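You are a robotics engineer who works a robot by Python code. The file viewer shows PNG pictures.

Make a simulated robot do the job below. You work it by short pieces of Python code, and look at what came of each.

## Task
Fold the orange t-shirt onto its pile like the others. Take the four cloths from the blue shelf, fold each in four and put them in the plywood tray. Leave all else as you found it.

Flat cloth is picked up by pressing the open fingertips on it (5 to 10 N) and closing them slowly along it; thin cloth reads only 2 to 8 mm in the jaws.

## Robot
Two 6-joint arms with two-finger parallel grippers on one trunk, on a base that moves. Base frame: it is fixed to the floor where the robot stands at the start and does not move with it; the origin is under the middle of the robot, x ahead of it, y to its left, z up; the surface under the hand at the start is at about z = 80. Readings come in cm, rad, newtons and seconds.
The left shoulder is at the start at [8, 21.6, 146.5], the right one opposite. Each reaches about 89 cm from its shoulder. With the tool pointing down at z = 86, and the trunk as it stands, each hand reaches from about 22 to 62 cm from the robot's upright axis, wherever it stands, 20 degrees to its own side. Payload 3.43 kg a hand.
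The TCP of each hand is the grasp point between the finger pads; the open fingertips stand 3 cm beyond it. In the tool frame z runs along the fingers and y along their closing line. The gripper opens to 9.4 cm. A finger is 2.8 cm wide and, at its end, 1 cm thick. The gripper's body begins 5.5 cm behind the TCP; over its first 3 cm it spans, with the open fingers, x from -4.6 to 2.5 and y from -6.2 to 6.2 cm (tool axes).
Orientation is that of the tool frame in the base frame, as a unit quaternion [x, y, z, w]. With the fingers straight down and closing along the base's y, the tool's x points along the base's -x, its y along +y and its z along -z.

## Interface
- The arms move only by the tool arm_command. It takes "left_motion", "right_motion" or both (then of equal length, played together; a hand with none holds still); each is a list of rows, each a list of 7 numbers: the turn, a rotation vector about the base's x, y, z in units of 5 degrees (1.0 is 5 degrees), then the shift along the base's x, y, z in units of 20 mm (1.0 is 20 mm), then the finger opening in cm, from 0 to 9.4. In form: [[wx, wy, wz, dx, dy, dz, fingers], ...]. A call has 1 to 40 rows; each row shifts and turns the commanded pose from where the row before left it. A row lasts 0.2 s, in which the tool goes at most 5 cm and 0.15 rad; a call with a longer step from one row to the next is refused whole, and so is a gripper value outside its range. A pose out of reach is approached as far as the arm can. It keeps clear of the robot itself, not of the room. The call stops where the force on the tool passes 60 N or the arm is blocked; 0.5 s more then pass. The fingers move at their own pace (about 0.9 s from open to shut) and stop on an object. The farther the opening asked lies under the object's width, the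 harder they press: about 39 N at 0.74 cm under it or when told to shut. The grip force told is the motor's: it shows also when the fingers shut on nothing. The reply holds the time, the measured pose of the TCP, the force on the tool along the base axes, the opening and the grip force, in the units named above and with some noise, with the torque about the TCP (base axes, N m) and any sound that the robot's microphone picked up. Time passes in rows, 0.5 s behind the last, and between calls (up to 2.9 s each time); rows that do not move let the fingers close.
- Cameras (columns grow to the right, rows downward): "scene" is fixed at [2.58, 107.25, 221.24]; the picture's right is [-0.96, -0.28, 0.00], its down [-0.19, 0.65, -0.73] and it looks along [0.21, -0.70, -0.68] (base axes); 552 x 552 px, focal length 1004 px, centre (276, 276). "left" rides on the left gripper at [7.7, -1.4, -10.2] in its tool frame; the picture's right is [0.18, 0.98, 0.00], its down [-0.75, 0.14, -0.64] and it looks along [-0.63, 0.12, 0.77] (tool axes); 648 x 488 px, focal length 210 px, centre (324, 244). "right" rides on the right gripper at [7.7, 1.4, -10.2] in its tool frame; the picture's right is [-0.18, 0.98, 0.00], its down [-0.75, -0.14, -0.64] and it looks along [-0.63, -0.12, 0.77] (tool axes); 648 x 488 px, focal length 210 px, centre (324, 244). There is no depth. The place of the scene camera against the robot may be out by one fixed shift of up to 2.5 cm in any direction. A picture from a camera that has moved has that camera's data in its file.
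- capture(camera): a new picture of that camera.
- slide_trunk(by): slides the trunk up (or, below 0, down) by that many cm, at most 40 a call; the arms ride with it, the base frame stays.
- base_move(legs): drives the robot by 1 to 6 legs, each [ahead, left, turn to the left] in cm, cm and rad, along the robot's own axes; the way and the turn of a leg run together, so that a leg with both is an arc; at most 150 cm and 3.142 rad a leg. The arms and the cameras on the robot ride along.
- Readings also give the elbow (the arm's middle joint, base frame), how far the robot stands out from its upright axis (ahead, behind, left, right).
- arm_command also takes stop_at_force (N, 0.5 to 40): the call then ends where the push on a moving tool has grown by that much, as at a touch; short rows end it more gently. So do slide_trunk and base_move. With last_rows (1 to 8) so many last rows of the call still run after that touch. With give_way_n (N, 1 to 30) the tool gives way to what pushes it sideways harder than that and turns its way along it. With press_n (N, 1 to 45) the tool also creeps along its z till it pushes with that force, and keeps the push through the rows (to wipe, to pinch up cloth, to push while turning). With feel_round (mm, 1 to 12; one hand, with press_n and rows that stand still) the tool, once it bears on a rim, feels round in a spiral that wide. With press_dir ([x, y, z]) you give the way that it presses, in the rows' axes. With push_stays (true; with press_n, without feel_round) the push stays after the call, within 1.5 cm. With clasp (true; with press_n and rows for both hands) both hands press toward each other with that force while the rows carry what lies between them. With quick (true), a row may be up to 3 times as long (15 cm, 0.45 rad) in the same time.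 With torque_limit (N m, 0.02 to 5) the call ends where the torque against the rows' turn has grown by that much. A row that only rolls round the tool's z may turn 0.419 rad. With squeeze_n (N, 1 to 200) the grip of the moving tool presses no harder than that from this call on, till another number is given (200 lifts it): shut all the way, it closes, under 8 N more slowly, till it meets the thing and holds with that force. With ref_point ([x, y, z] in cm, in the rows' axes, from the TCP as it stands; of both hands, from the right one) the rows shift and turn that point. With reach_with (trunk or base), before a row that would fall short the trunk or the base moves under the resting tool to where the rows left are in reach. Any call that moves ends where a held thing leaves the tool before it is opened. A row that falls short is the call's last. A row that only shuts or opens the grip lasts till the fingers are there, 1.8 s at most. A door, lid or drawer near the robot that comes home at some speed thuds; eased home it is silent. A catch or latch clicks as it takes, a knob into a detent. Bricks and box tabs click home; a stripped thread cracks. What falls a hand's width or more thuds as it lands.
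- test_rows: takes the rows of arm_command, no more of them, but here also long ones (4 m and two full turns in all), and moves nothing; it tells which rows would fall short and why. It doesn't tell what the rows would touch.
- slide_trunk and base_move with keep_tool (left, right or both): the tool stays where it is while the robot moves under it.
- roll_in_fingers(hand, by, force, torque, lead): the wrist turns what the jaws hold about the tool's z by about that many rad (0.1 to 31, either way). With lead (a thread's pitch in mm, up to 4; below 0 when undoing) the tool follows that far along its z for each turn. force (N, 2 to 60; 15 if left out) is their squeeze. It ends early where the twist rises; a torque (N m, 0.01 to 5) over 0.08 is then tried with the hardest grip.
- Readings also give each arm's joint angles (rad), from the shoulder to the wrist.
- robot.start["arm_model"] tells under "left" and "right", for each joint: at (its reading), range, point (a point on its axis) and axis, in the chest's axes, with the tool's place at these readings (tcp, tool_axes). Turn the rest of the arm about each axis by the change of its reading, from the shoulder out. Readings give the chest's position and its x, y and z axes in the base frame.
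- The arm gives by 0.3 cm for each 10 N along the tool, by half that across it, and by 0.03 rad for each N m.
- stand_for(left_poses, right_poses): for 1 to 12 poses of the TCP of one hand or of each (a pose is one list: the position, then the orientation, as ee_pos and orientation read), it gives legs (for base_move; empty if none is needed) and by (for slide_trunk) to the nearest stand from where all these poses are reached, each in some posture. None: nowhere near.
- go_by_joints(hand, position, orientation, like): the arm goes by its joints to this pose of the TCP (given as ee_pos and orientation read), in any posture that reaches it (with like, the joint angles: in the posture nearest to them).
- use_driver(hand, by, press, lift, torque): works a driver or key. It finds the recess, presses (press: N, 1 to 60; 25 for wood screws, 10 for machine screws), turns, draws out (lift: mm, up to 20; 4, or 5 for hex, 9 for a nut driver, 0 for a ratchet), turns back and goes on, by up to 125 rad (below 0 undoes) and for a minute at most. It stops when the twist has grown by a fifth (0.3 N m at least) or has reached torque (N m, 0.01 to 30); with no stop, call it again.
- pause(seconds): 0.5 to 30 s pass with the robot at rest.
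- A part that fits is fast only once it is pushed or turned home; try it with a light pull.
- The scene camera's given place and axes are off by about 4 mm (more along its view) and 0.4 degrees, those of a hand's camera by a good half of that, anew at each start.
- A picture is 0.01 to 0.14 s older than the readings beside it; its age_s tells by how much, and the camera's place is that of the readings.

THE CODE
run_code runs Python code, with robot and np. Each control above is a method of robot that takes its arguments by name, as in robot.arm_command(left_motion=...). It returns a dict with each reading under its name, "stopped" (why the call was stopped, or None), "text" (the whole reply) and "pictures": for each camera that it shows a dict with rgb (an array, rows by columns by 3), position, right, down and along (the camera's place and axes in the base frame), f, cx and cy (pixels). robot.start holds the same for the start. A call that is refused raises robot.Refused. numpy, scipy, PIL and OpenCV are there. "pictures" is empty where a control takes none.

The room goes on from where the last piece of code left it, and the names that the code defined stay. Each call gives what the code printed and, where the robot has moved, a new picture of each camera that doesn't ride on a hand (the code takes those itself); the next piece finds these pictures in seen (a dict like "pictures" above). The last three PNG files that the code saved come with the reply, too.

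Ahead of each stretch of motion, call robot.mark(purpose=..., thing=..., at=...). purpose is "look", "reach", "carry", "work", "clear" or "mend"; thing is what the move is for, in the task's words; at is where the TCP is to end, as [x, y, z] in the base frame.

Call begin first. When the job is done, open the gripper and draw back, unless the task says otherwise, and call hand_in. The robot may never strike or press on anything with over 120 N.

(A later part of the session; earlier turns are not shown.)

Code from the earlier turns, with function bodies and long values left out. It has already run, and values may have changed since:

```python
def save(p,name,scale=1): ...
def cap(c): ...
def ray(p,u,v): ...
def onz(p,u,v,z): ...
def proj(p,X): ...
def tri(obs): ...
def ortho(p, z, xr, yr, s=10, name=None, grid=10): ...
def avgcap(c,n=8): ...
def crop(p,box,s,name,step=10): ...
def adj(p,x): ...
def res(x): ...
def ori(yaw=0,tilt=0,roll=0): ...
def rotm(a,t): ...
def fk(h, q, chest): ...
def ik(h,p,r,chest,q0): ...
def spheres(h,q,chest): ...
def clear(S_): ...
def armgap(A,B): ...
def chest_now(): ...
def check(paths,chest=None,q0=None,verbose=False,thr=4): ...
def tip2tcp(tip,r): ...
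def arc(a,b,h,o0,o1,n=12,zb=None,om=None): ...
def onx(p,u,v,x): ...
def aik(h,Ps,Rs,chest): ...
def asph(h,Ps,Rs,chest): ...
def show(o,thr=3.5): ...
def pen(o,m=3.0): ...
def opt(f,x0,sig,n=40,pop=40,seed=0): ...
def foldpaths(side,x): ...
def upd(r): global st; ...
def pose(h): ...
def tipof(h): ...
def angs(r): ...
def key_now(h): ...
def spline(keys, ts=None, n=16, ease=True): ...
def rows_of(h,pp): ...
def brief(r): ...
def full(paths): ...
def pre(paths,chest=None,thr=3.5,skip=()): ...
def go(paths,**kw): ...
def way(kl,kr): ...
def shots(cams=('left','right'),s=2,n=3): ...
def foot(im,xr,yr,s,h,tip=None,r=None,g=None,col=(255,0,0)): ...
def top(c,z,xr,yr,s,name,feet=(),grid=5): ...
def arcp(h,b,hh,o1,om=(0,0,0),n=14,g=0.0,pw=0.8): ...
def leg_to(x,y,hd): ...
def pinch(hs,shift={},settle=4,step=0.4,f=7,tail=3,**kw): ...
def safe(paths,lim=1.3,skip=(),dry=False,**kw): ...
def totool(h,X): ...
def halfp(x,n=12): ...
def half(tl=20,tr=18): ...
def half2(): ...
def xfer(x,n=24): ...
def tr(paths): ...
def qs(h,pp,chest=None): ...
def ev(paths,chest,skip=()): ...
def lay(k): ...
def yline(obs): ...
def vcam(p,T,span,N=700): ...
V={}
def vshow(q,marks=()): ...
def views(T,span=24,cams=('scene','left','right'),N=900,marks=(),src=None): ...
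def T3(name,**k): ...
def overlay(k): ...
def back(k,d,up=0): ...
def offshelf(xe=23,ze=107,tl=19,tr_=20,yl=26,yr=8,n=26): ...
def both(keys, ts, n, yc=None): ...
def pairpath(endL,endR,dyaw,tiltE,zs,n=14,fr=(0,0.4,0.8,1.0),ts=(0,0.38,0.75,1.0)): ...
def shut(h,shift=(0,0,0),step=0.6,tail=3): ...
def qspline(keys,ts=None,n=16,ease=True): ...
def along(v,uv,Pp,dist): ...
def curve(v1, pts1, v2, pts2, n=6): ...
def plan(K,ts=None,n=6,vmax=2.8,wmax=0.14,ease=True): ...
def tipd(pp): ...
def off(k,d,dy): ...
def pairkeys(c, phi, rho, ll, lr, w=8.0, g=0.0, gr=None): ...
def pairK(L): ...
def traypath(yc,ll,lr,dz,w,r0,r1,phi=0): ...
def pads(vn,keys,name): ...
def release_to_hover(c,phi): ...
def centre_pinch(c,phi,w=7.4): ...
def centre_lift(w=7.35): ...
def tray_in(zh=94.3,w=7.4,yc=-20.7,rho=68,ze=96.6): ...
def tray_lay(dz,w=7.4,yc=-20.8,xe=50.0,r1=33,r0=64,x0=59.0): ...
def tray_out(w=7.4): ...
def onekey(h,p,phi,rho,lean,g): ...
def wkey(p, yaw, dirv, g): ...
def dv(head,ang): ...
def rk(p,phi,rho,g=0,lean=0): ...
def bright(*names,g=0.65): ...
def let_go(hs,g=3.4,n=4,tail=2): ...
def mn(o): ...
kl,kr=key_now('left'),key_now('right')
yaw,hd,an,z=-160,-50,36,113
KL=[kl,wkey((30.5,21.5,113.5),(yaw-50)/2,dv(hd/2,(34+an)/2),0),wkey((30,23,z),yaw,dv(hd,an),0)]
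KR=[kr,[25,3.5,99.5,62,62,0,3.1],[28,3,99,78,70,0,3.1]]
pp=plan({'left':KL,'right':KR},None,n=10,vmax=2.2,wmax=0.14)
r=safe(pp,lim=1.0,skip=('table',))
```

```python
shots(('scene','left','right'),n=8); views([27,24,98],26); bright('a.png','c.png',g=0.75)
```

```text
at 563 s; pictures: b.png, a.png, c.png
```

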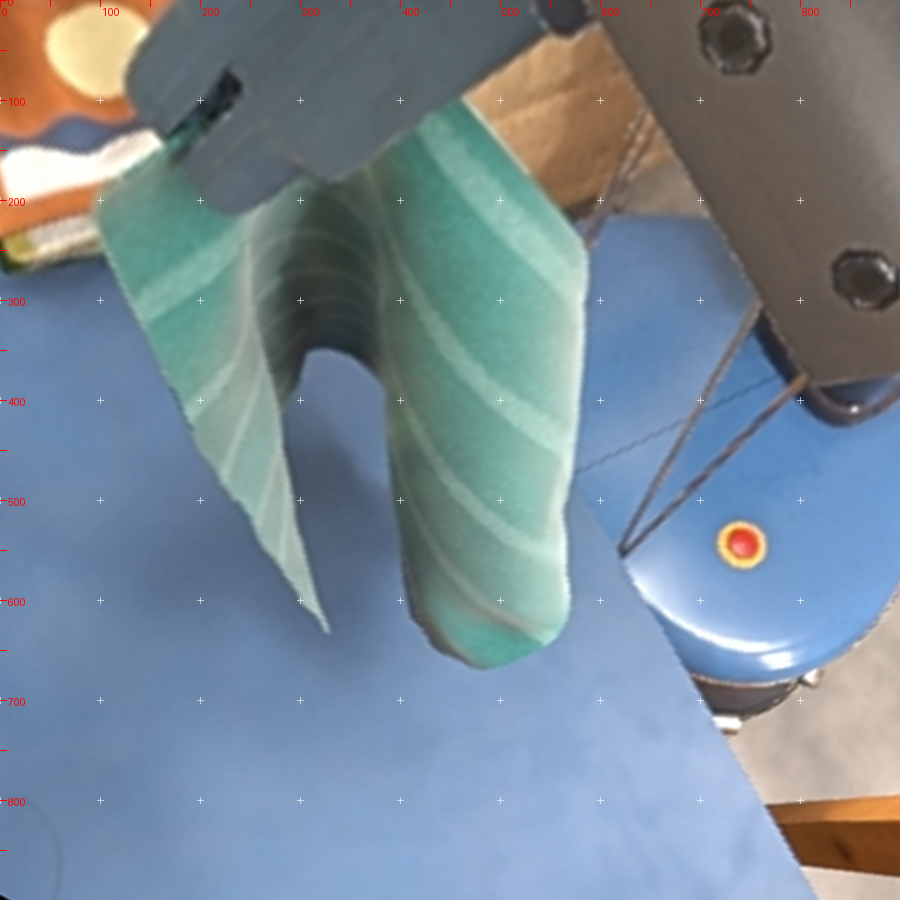

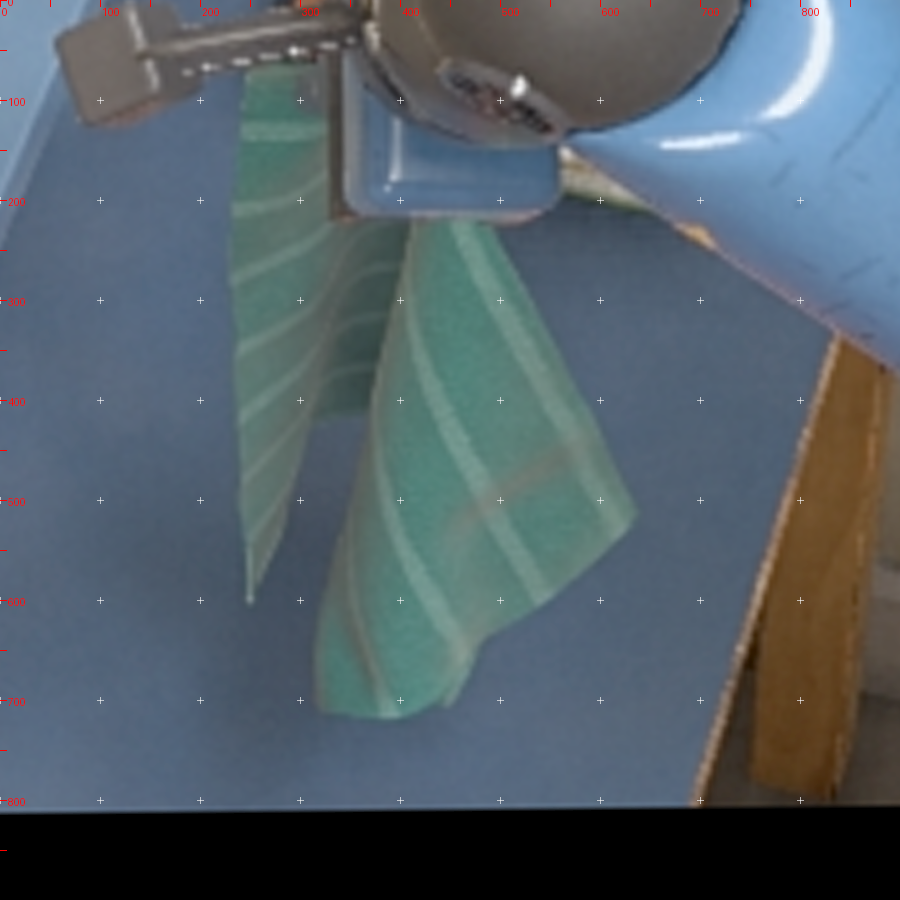

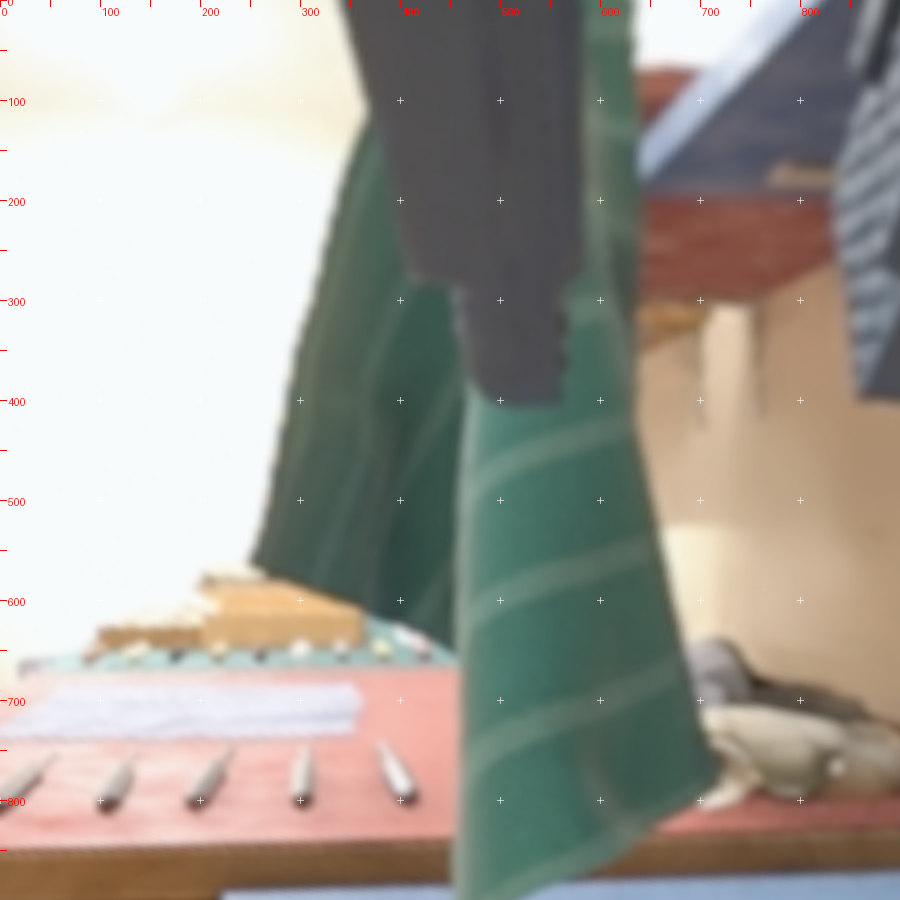

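```python
A=T3('A',s=(638,515),l=(587,247),r=(250,565))
A=T3('A',l=(587,247),r=(250,565))
print('held hem'); curve(V['s'],[(638,515),(590,415),(545,325),(490,222)],V['r'],[(250,565),(272,480),(295,350),(330,220),(370,120)],n=5)
print('cross hem'); curve(V['s'],[(638,515),(545,603),(480,640),(445,700),(390,717),(322,710)],V['l'],[(587,247),(580,400),(567,510),(570,600),(545,645),(480,668),(420,625)],n=7)
T3('st2',s=(545,603),l=(575,450)); T3('C',s=(249,603),l=(328,632))
```

```text
A [20.92 20.72 95.31] [[40.7, -53.2], [-18.7, 74.3], [-22.8, -17.4]]
A [20.42 18.87 95.49] [[-31.8, 23.1], [-49.6, -22.0]]
held hem
   [638. 515.] [257. 537.] [21.56 23.05 95.54] 0.0
   [602. 441.] [292. 365.] [ 22.46  24.21 100.44] 0.4
   [566. 367.] [326. 235.] [ 23.42  24.83 104.38] 0.4
   [529. 294.] [363. 136.] [ 24.51  24.88 107.37] 0.9
   [490. 222.] [370. 120.] [ 25.38  23.18 107.59] 56.0
cross hem
   [638. 515.] [581. 379.] [21.58 22.78 95.22] 3.6
   [590. 561.] [575. 441.] [22.63 24.4  94.66] 0.6
   [541. 605.] [568. 503.] [23.71 25.99 94.12] 2.3
   [483. 638.] [569. 565.] [24.88 27.97 94.81] 0.2
   [448. 694.] [560. 618.] [25.61 29.08 93.18] 0.2
   [388. 717.] [509. 658.] [27.43 29.24 91.41] 1.2
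   [322. 710.] [476. 665.] [28.94 29.25 91.45] 31.7
st2 [23.18 25.17 94.2 ] [[19.8, -17.0], [-4.7, 22.8]]
C [32.67 25.54 90.08] [[5.9, -1.1], [-3.3, 4.1]]
at 563 s; pictures: none, as the robot has not moved
```

```python
kr=key_now('right')
G=[23.0,25.1,97.15,55,73,0,3.0]
pre_=back(G,5.5)
pp=plan({'right':[kr,[20.5,12,99.3,63,72,0,3.1],pre_]},None,n=6,vmax=2.8,wmax=0.14)
print(qs('right',plan({'right':[kr,pre_,G]},None,n=12)['right'],chest_now())[0][-1].round(2))
print(robot.test_rows(right_motion=rows_of('right',plan({'right':[kr,pre_,G]},None,n=12)['right']).tolist())['text'])
robot.mark(purpose='mend',thing='green cloth',at=[21.4,22.7,98])
r=safe(pp,lim=1.0,skip=('table',))
if r:
    shots(('scene','left','right'),n=8); views([22,23.5,97],16); bright('a.png','c.png',g=0.75)
```

```text
[-0.88 -0.2  -0.    1.57  0.67 -0.12 -0.69]
every row is in reach
{'l:joint': (2.5, 0, 'j6'), 'r:in:joint': (2.8, 11, 'j1')}
   right rows 11 max step 2.67 0.055
t 565.7 stopped: None chest [-15.     7.55 150.25  -0.  ]
  left tip [ 29.97  22.96 113.09] ang [-156.2  -11.5   34.3] F [-1.2, -0.1, 1.3] gap 0.18 grip 38.8
  right tip [19.99 20.83 98.76] ang [54.8 72.9  0.4] F [-0.1, -4.6, -0.9] gap 3.12 grip 0.1
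  >> right joints allow a turn about the tool's z of: [3.84, -2.269]
at 566 s; pictures: scene, b.png, a.png, c.png
```

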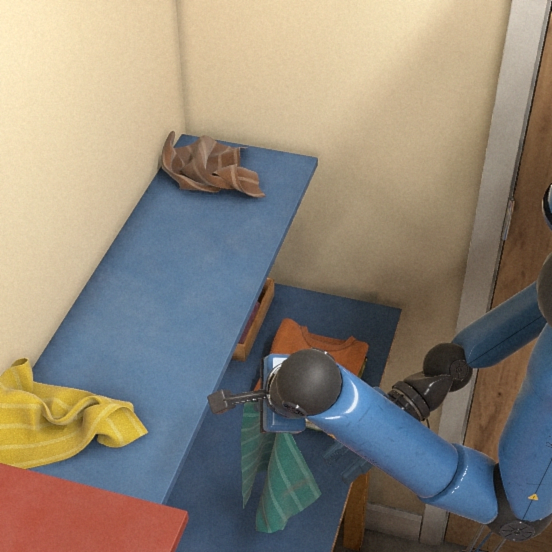

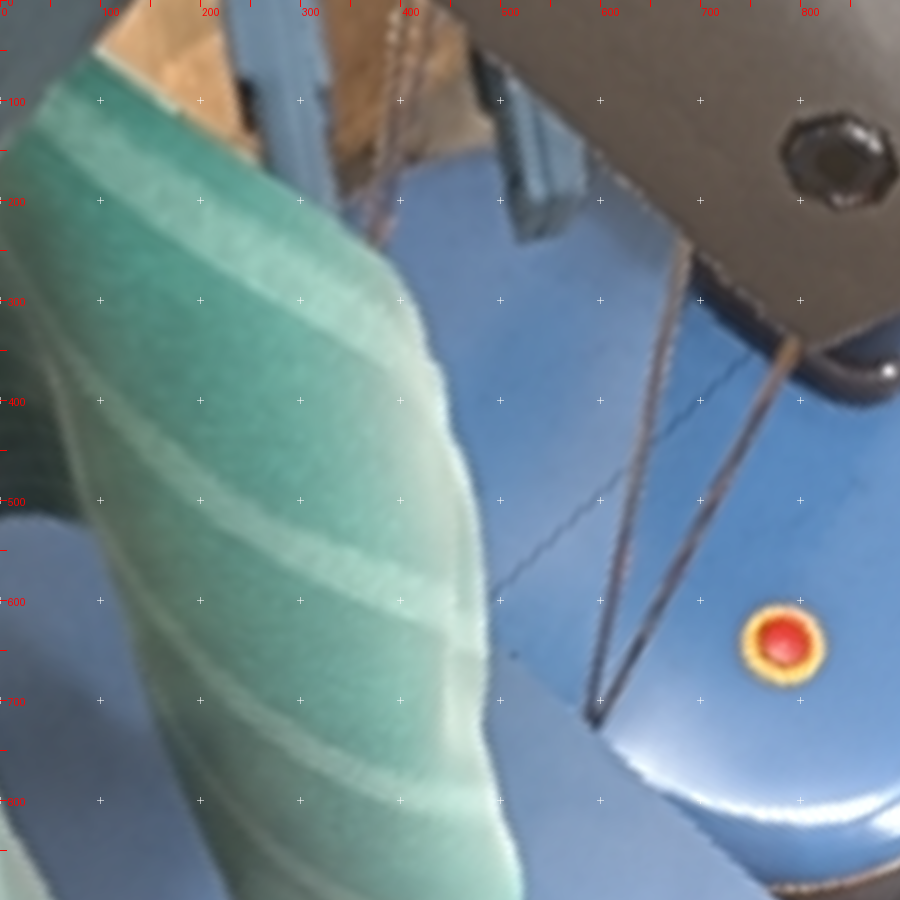

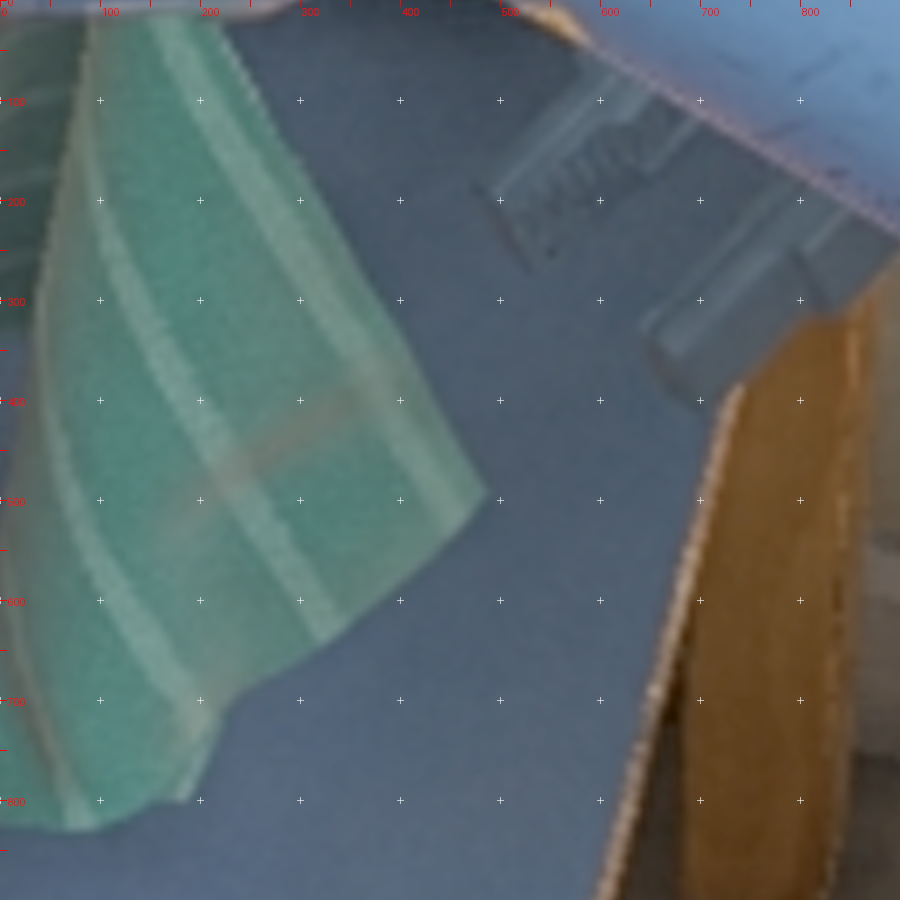

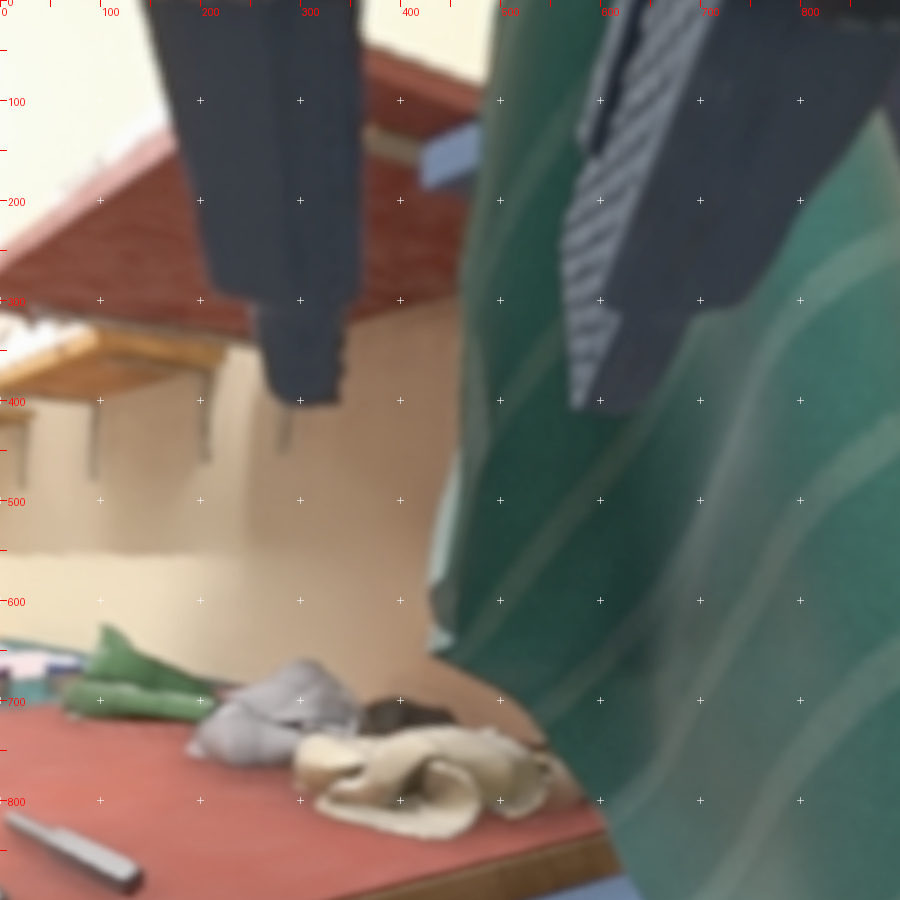

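```python
for uv in [(447,545),(432,560),(455,490)]: T3('A',s=(487,490),r=uv)
print('held hem'); curve(V['s'],[(487,490),(420,365),(350,240),(290,140)],V['r'],[(440,570),(455,470),(462,350),(465,250),(485,100),(497,0)],n=5)
pads('s',[key_now('right'),G],'a.png'); pads('r',[G],'c.png'); bright('a.png','c.png',g=0.7)
```

```text
A [21.46 22.99 95.29] [[-1.5, -2.3], [-2.5, 1.4]]
A [21.35 23.03 95.12] [[3.8, 5.7], [6.4, -3.5]]
A [21.55 23.28 96.1 ] [[-9.6, -16.2], [-17.0, 9.6]]
held hem
   [487. 490.] [443. 548.] [21.43 23.01 95.26] 0.8
   [440. 401.] [461. 375.] [22.2  23.45 98.36] 0.3
   [391. 313.] [470. 216.] [ 22.93  24.05 101.59] 1.6
   [342. 226.] [486.  94.] [ 23.69  24.42 104.37] 1.2
   [290. 140.] [497.   0.] [ 24.45  24.78 106.86] 10.8
at 566 s; pictures: a.png, c.png
```

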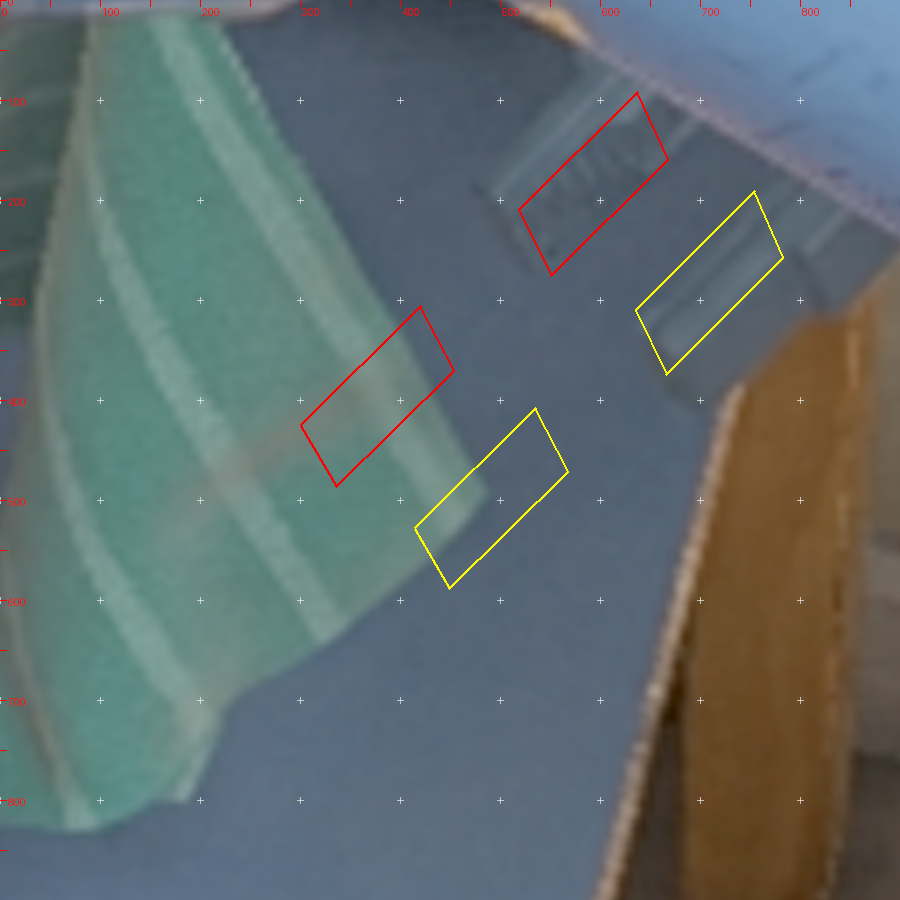

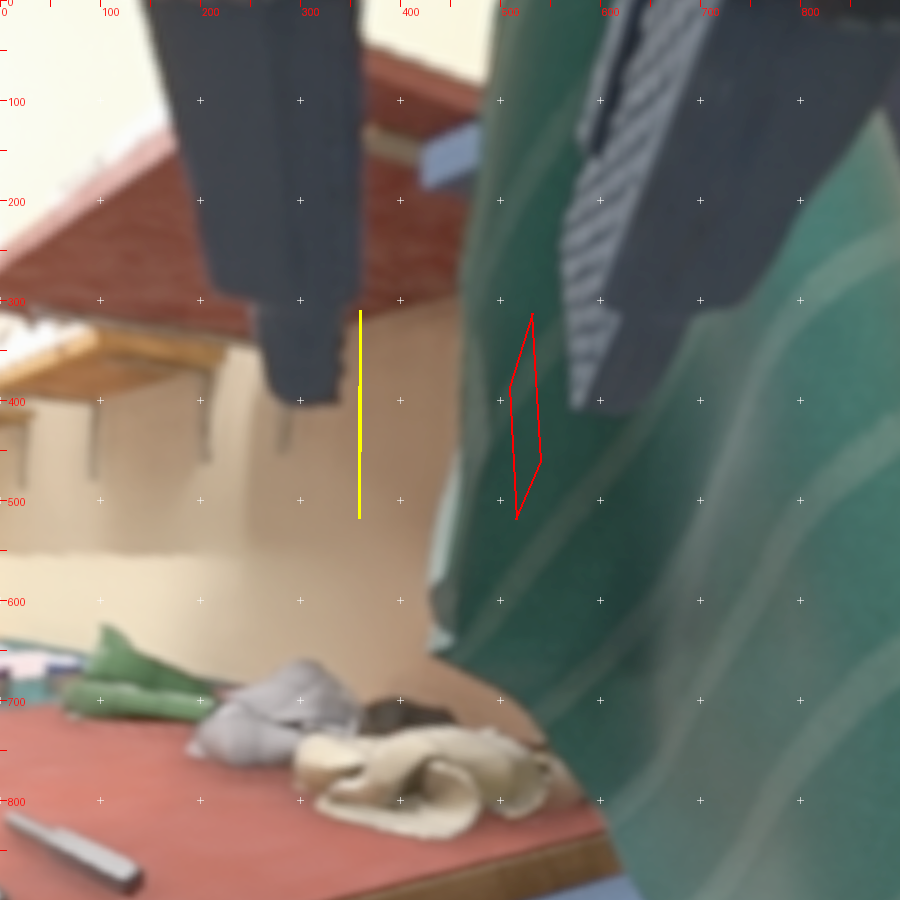

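```python
kr=key_now('right')
G=[23.3,24.85,97.3,55,73,0,2.7]
pp=plan({'right':[kr,G]},None,n=5,vmax=1.6,wmax=0.14)
r=safe(pp,lim=1.0,skip=('table',))
if r:
    r=shut('right',step=0.55)
    shots(('scene','left','right'),n=6); views([22.5,24,97],12); bright('a.png','c.png',g=0.7)
```

```text
{'l:joint': (2.5, 0, 'j6'), 'r:in:joint': (2.7, 5, 'j1')}
   right rows 5 max step 1.41 0.001
t 567.2 stopped: None chest [-14.98   7.57 150.25  -0.  ]
  left tip [ 29.98  22.97 113.08] ang [-156.2  -11.5   34.3] F [-1.1, -0.1, 1.3] gap 0.18 grip 38.8
  right tip [23.3  24.88 97.32] ang [55.2 73.3 -0.4] F [-0.6, -2.7, -2.9] gap 2.82 grip 0.1
  >> right joints allow a turn about the tool's z of: [3.84, -2.269]
t 573.9 stopped: None chest [-14.98   7.56 150.25  -0.  ]
  left tip [ 29.98  22.96 113.09] ang [-156.2  -11.5   34.3] F [-1.1, 0.0, 1.3] gap 0.18 grip 39.2
  right tip [23.26 24.87 97.3 ] ang [55.2 73.1 -0.4] F [-0.1, -2.3, -3.1] gap 0.21 grip 20.0
  >> right joints allow a turn about the tool's z of: [3.84, -2.269]
at 574 s; pictures: scene, b.png, a.png, c.png
```

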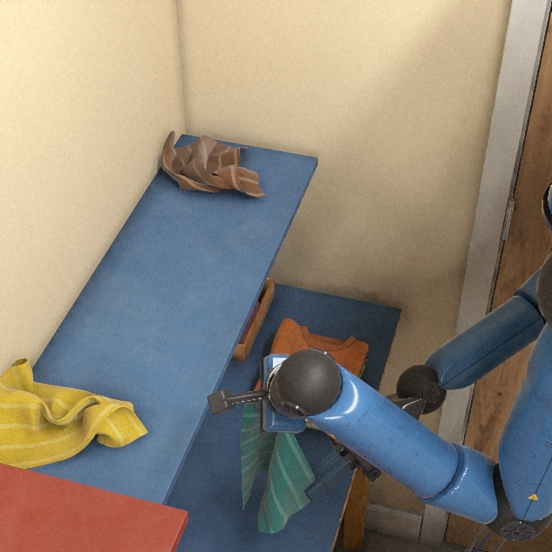

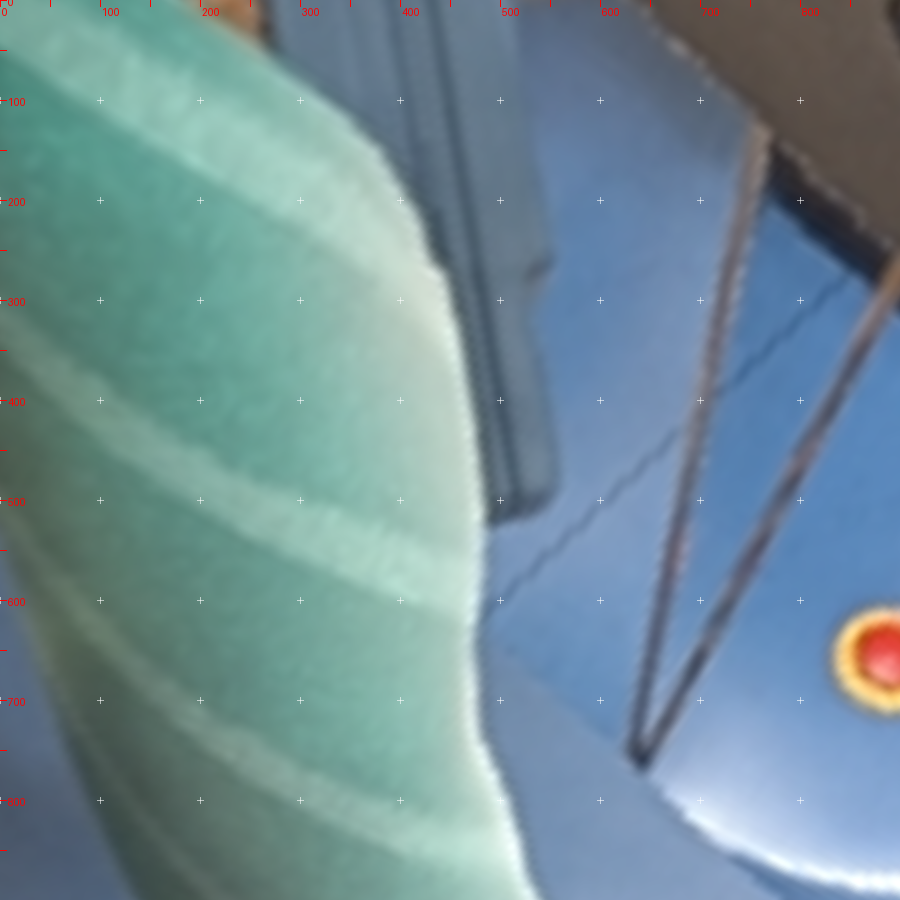

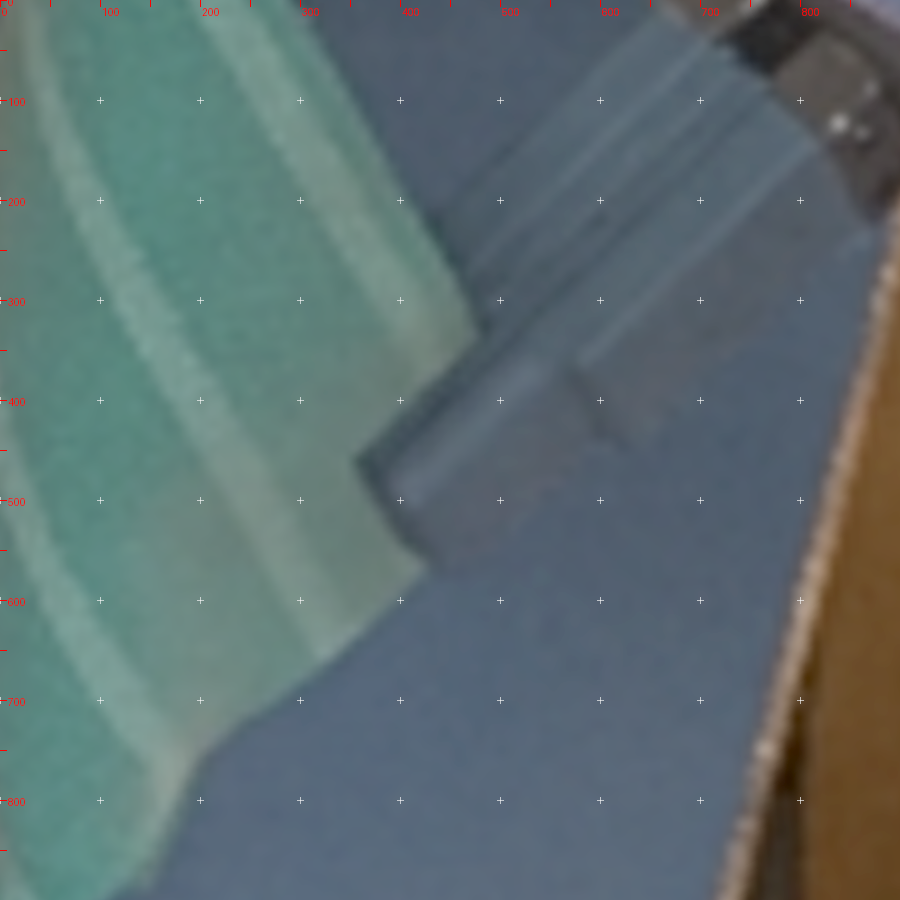

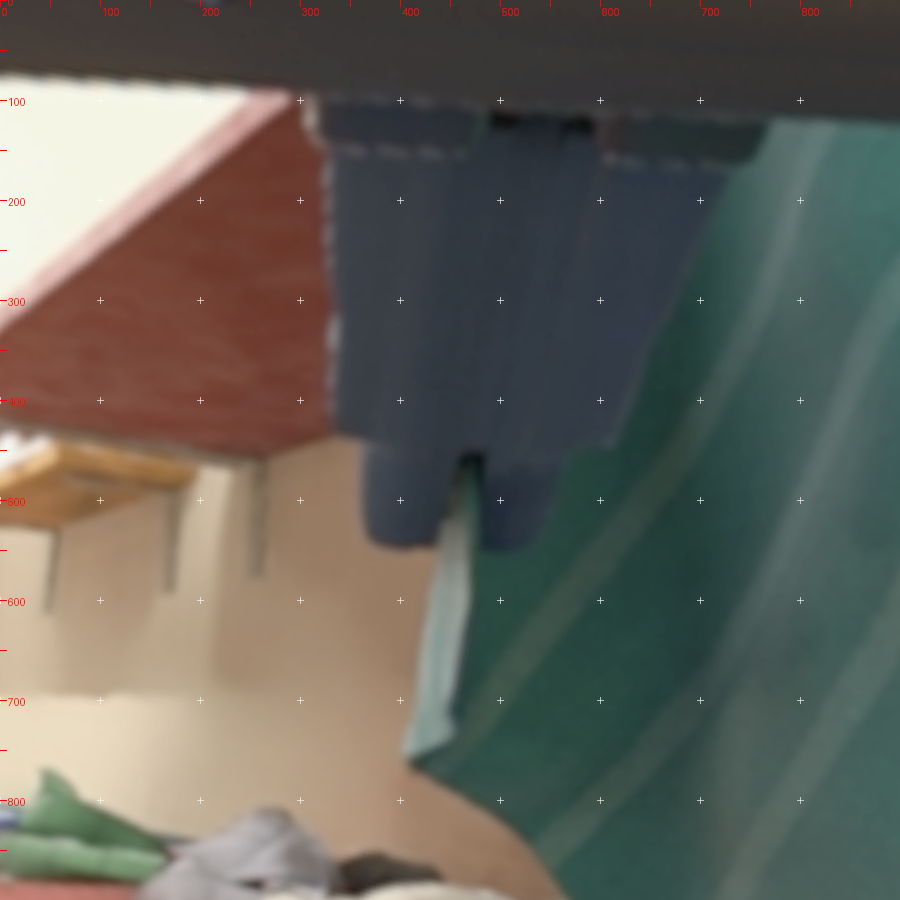

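```python
kl,kr=key_now('left'),key_now('right')
KL=[kl,[26,25.7,111,-125,-6,32,0],[20.5,27.4,108,-90,-5,26,0]]
KR=[kr,[21.3,14.5,100.5,70,40,-14,0],[20.5,7.4,108,90,0,-26,0]]
pp=plan({'left':KL,'right':KR},None,n=12,vmax=2.6,wmax=0.14)
print(tipd(pp))
robot.mark(purpose='mend',thing='green cloth',at=[19.2,7.4,110.7])
r=safe(pp,lim=1.0,skip=('table',))
if r:
    shots(('scene','left','right'),n=6); views([22,17.4,98],36); bright('a.png',g=0.8)
```

```text
[17.3, 16.9, 16.5, 16.1, 15.8, 15.8, 15.9, 16.2, 16.7, 17.3, 18.0, 18.8, 19.5, 20.0]
{'l:joint': (0.4, 11, 'j4'), 'r:joint': (2.8, 13, 'j6'), 'r:in:joint': (2.1, 13, 'j1')}
   left rows 13 max step 1.14 0.118
   right rows 13 max step 1.97 0.139
t 577.1 stopped: None chest [-14.99   7.56 150.25  -0.  ]
  left tip [ 20.47  27.26 108.02] ang [-90.5  -4.4  26.1] F [1.2, -6.6, 2.3] gap 0.18 grip 39.0
  right tip [ 20.49   7.54 108.1 ] ang [ 90.2   0.2 -25.9] F [1.1, 4.2, -2.7] gap 0.21 grip 19.2
  >> left joints allow a turn about the tool's z of: [1.571, -4.363]
  >> right joints allow a turn about the tool's z of: [3.84, -2.094]
at 578 s; pictures: scene, b.png, c.png, a.png
```

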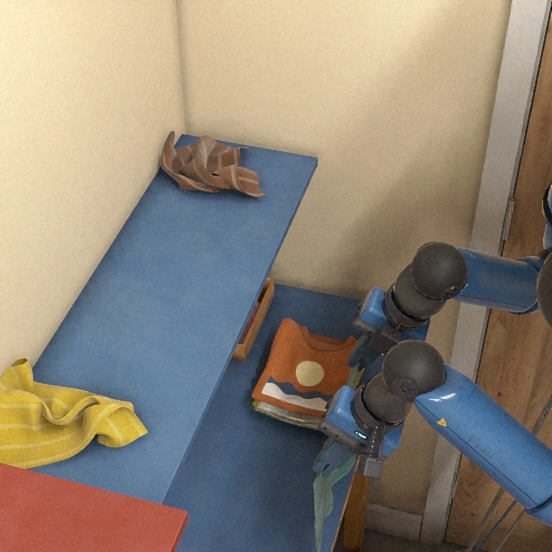

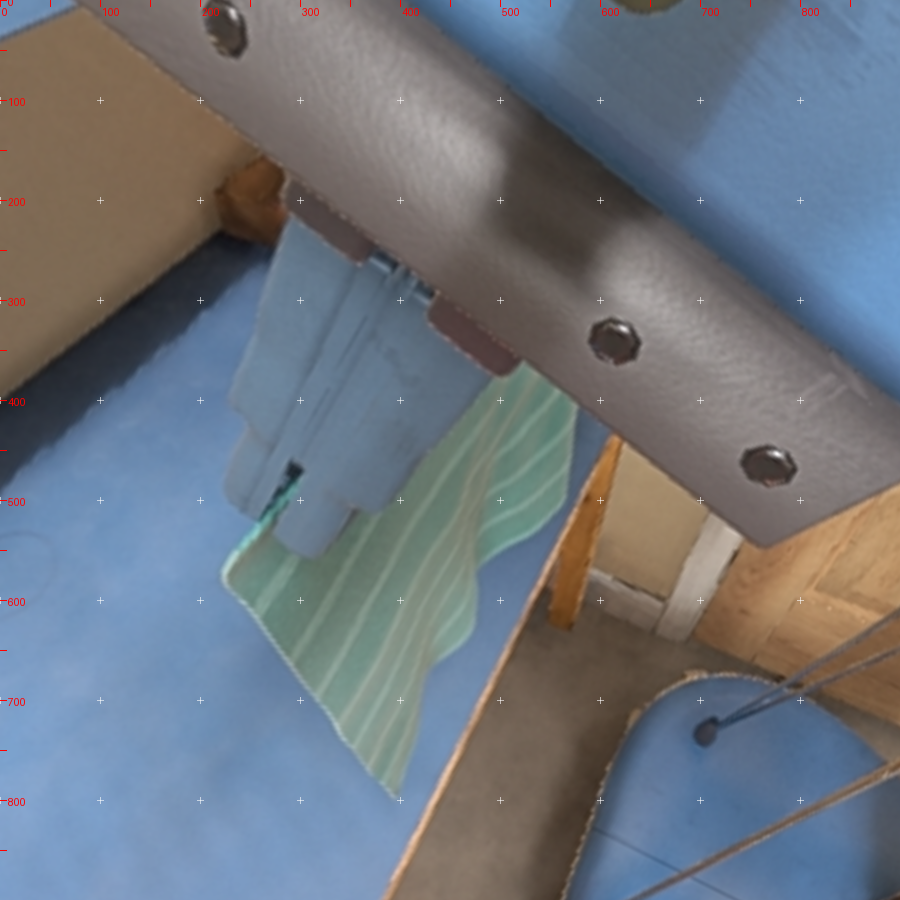

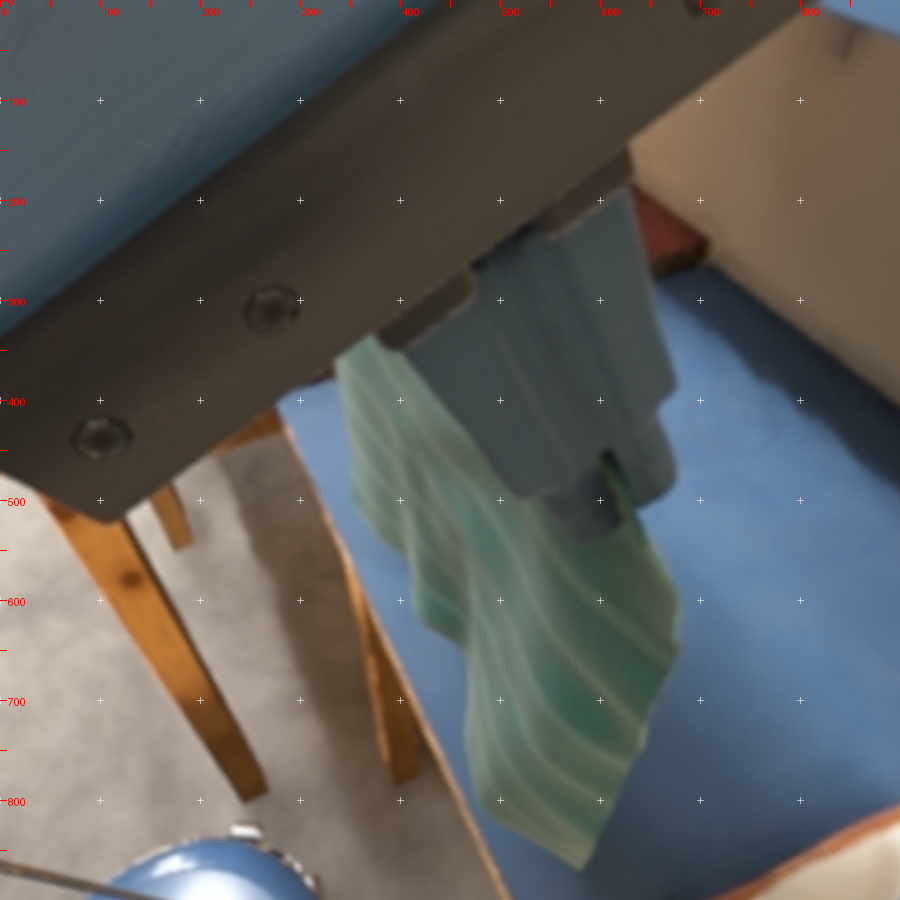

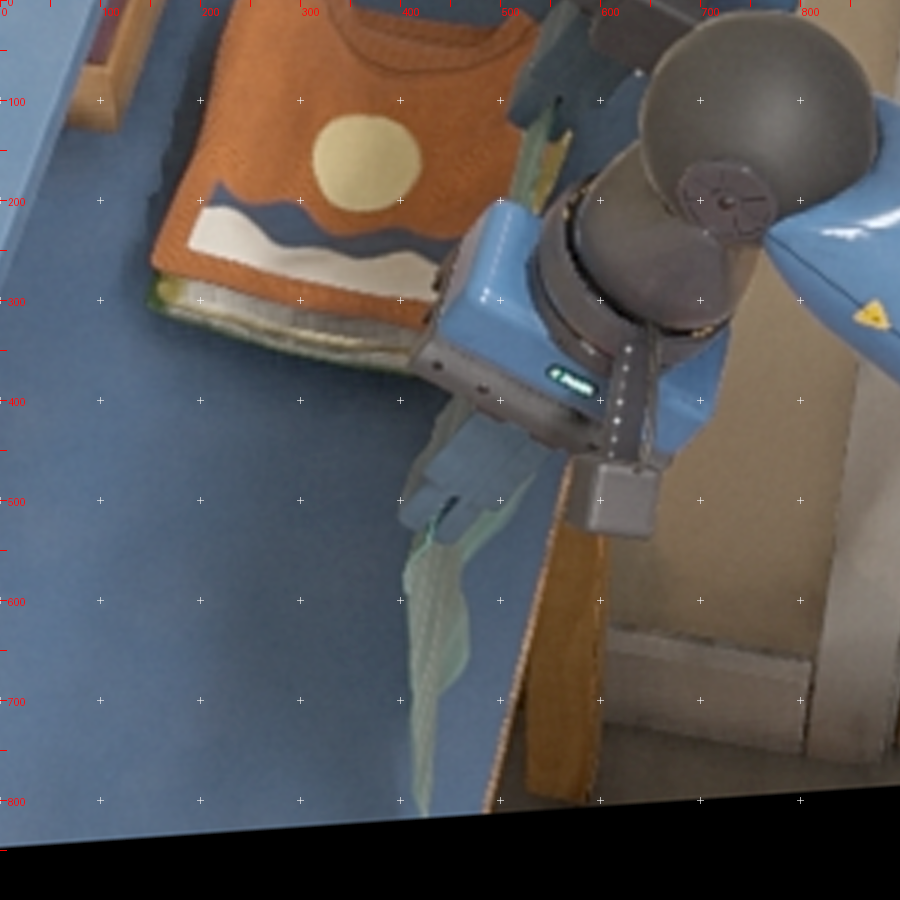

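```python
def edge_draw(yl,yr,tl=-5,tr=0,xe=42.6):
    kl,kr=key_now('left'),key_now('right')
    L=[(16.8,103.5,20),(15.9,94,7),(18.8,87.5,6),(27,85.2,12),(xe,84.6,27)]
    KL=[kl]+[[x,yl,z,-90,tl,ro,0] for x,z,ro in L]; KR=[kr]+[[x,yr,z,90,tr,-ro,0] for x,z,ro in L]
    return plan({'left':KL,'right':KR},[0,1,2,2.7,3.7,5.5],n=27,vmax=3.2,wmax=0.14)
pp=edge_draw(27.5,7.85)
print(tipd(pp))
robot.mark(purpose='work',thing='green cloth',at=[41.2,7.85,87.3])
r=safe(pp,lim=1.0,skip=('table',))
if r:
    shots(('scene','left','right'),n=6)
    top('scene',80.3,(16,48),(2,34),28,'a.png'); top('left',80.3,(16,48),(2,34),28,'b.png'); top('right',80.3,(16,48),(2,34),28,'c.png')
```

```text
[19.7, 19.7, 19.7, 19.7, 19.7, 19.7, 19.7, 19.7, 19.7, 19.7, 19.7, 19.6, 19.6, 19.6, 19.6, 19.6, 19.6, 19.6, 19.6, 19.6, 19.6, 19.6, 19.6, 19.6, 19.6, 19.6, 19.6, 19.6]
{'l:joint': (0.4, 2, 'j4'), 'r:joint': (2.7, 2, 'j6'), 'r:in:joint': (1.0, 5, 'j1')}
   left rows 27 max step 3.01 0.07
   right rows 27 max step 3.01 0.07
t 584.2 stopped: None chest [-14.91   7.57 150.24  -0.  ]
  left tip [42.65 27.44 84.56] ang [-89.8  -5.6  27. ] F [-2.4, -2.8, 0.1] gap 0.18 grip 39.2
  right tip [42.72  7.84 84.57] ang [ 90.   -0.1 -26.7] F [-0.3, 3.2, -1.1] gap 0.21 grip 19.5
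  >> left joints allow a turn about the tool's z of: [1.571, -4.363]
  >> right joints allow a turn about the tool's z of: [3.84, -2.094]
at 584 s; pictures: scene, a.png, b.png, c.png
```

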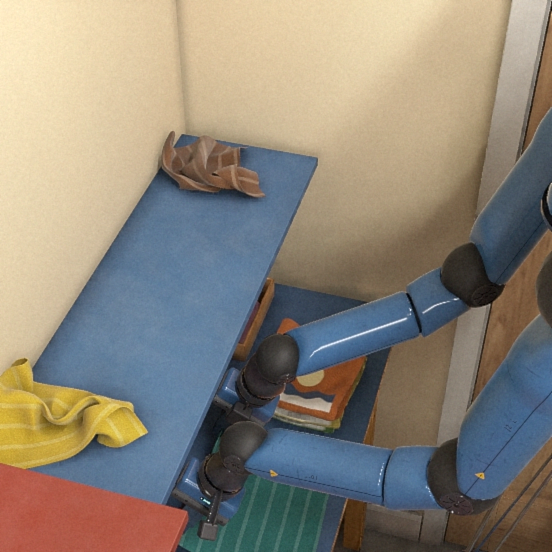

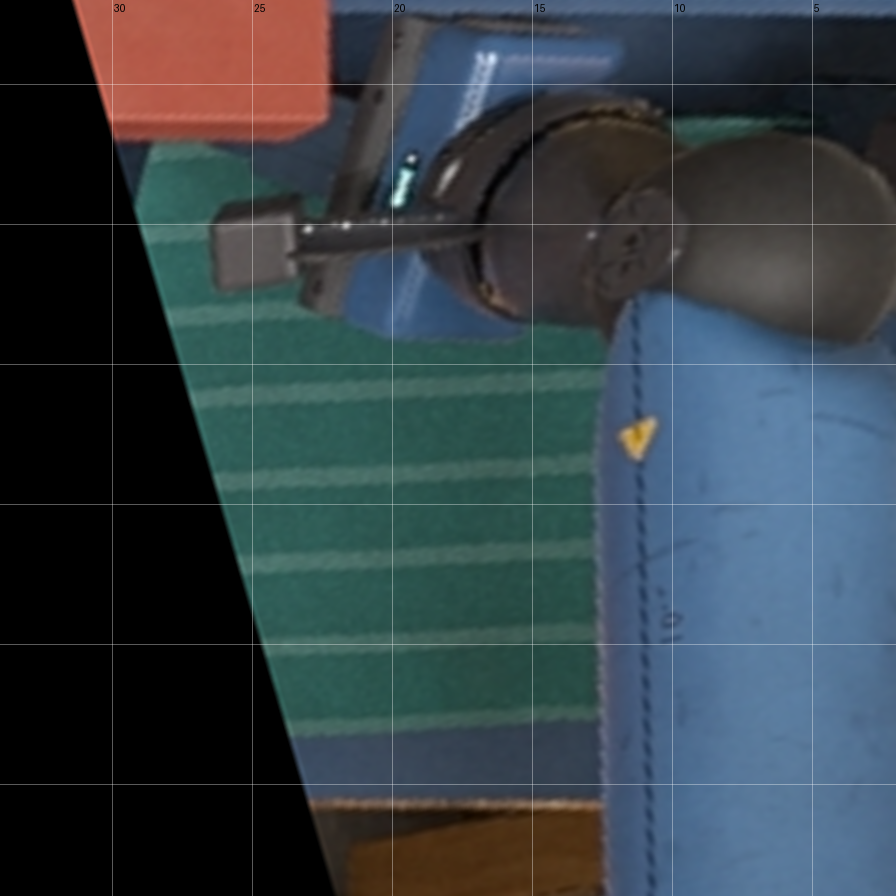

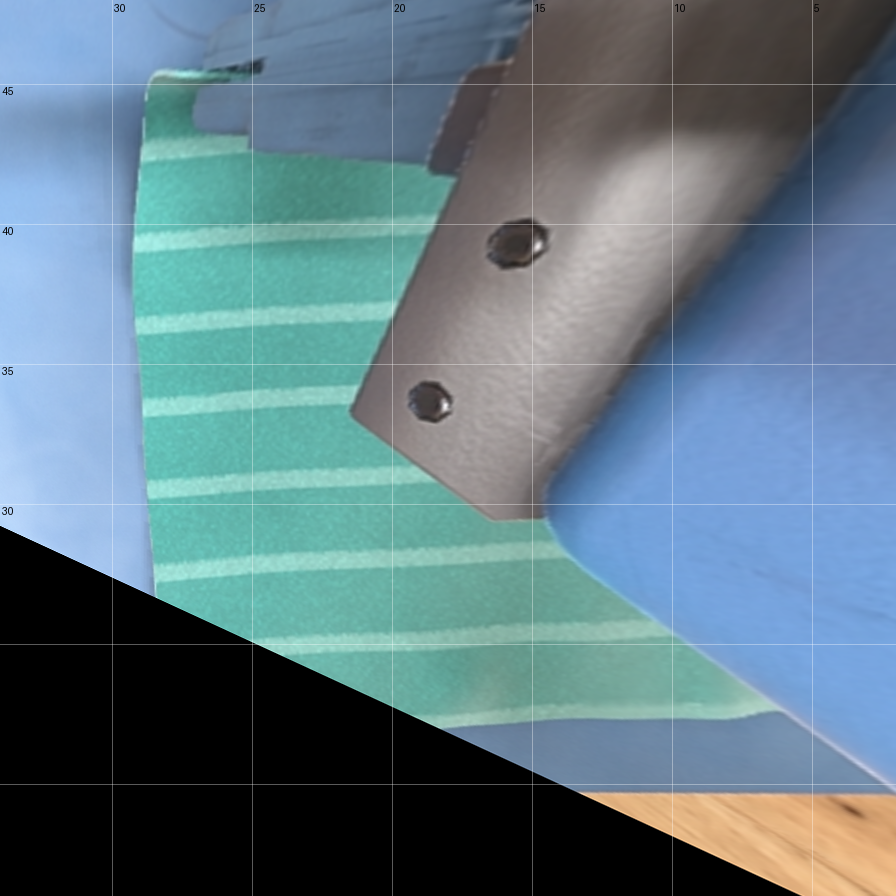

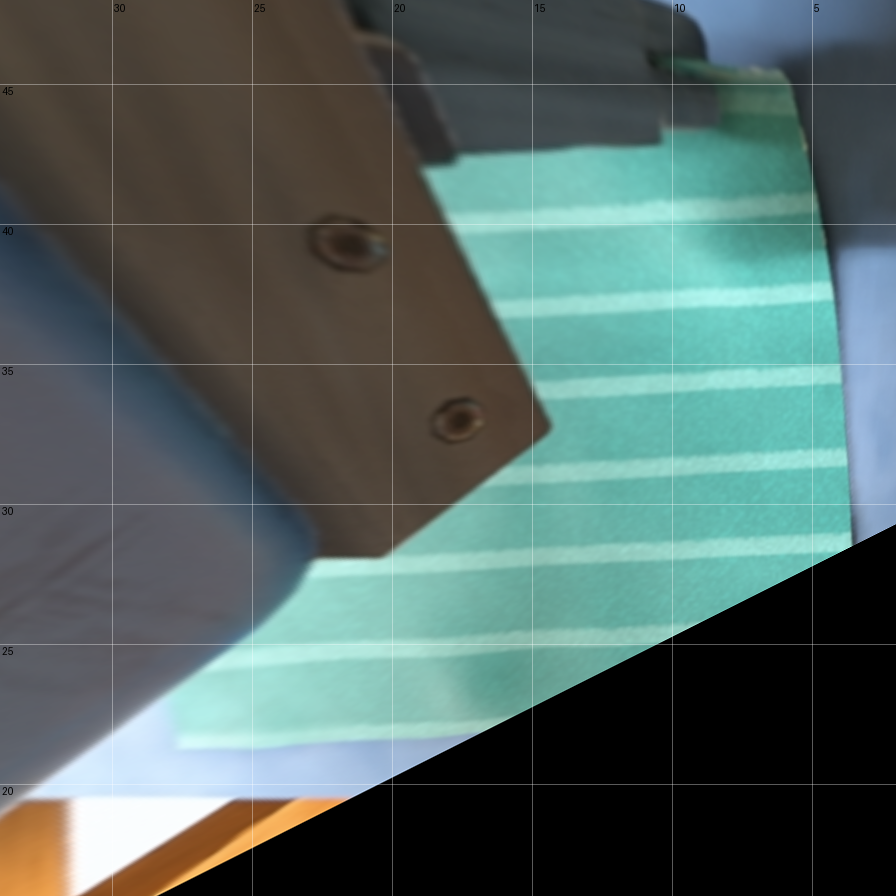

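```python
def fold1(el,er,yaw=0,tl=-5,tr=0,z=81.8):
    kl,kr=key_now('left'),key_now('right'); K={}
    for h,k,e,s,t in (('left',kl,el,1,tl),('right',kr,er,-1,tr)):
        def mid(f,zz,ro): return [k[0]+(e[0]-k[0])*f,k[1]+(e[1]-k[1])*f,zz,-90*s+yaw*f,t,ro*s,0]
        K[h]=[k,mid(0.47,86.6,27),mid(0.83,84.7,31),mid(1,z,33)]
    return plan(K,[0,1.5,2.7,3.7],n=13,vmax=2.4,wmax=0.14)
pp=fold1((23.5,25.15),(25.1,5.65),yaw=3.5)
print(tipd(pp))
robot.mark(purpose='work',thing='green cloth',at=[23.5,5.6,84.3])
r=safe(pp,lim=1.0,skip=('table',))
if r:
    shots(('scene','left','right'),n=6)
    top('scene',80.5,(16,40),(0,32),28,'a.png'); top('left',80.5,(16,40),(0,32),28,'b.png'); top('right',80.5,(16,40),(0,32),28,'c.png')
```

```text
[19.6, 19.6, 19.6, 19.6, 19.6, 19.6, 19.6, 19.6, 19.6, 19.6, 19.6, 19.6, 19.6, 19.6, 19.6]
{'r:pile': (2.5, 14, 'body')}
   left rows 14 max step 2.3 0.025
   right rows 14 max step 2.14 0.025
t 587.4 stopped: None chest [-14.98   7.57 150.25  -0.  ]
  left tip [23.51 25.22 81.9 ] ang [-86.7  -4.9  32.8] F [1.6, -2.6, 1.1] gap 0.18 grip 39.1
  right tip [25.11  5.66 81.85] ang [ 93.5  -0.  -33.2] F [2.5, 2.2, -1.0] gap 0.21 grip 19.3
  >> left joints allow a turn about the tool's z of: [1.92, -3.84]
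  >> right joints allow a turn about the tool's z of: [3.491, -2.269]
at 587 s; pictures: scene, a.png, b.png, c.png
```

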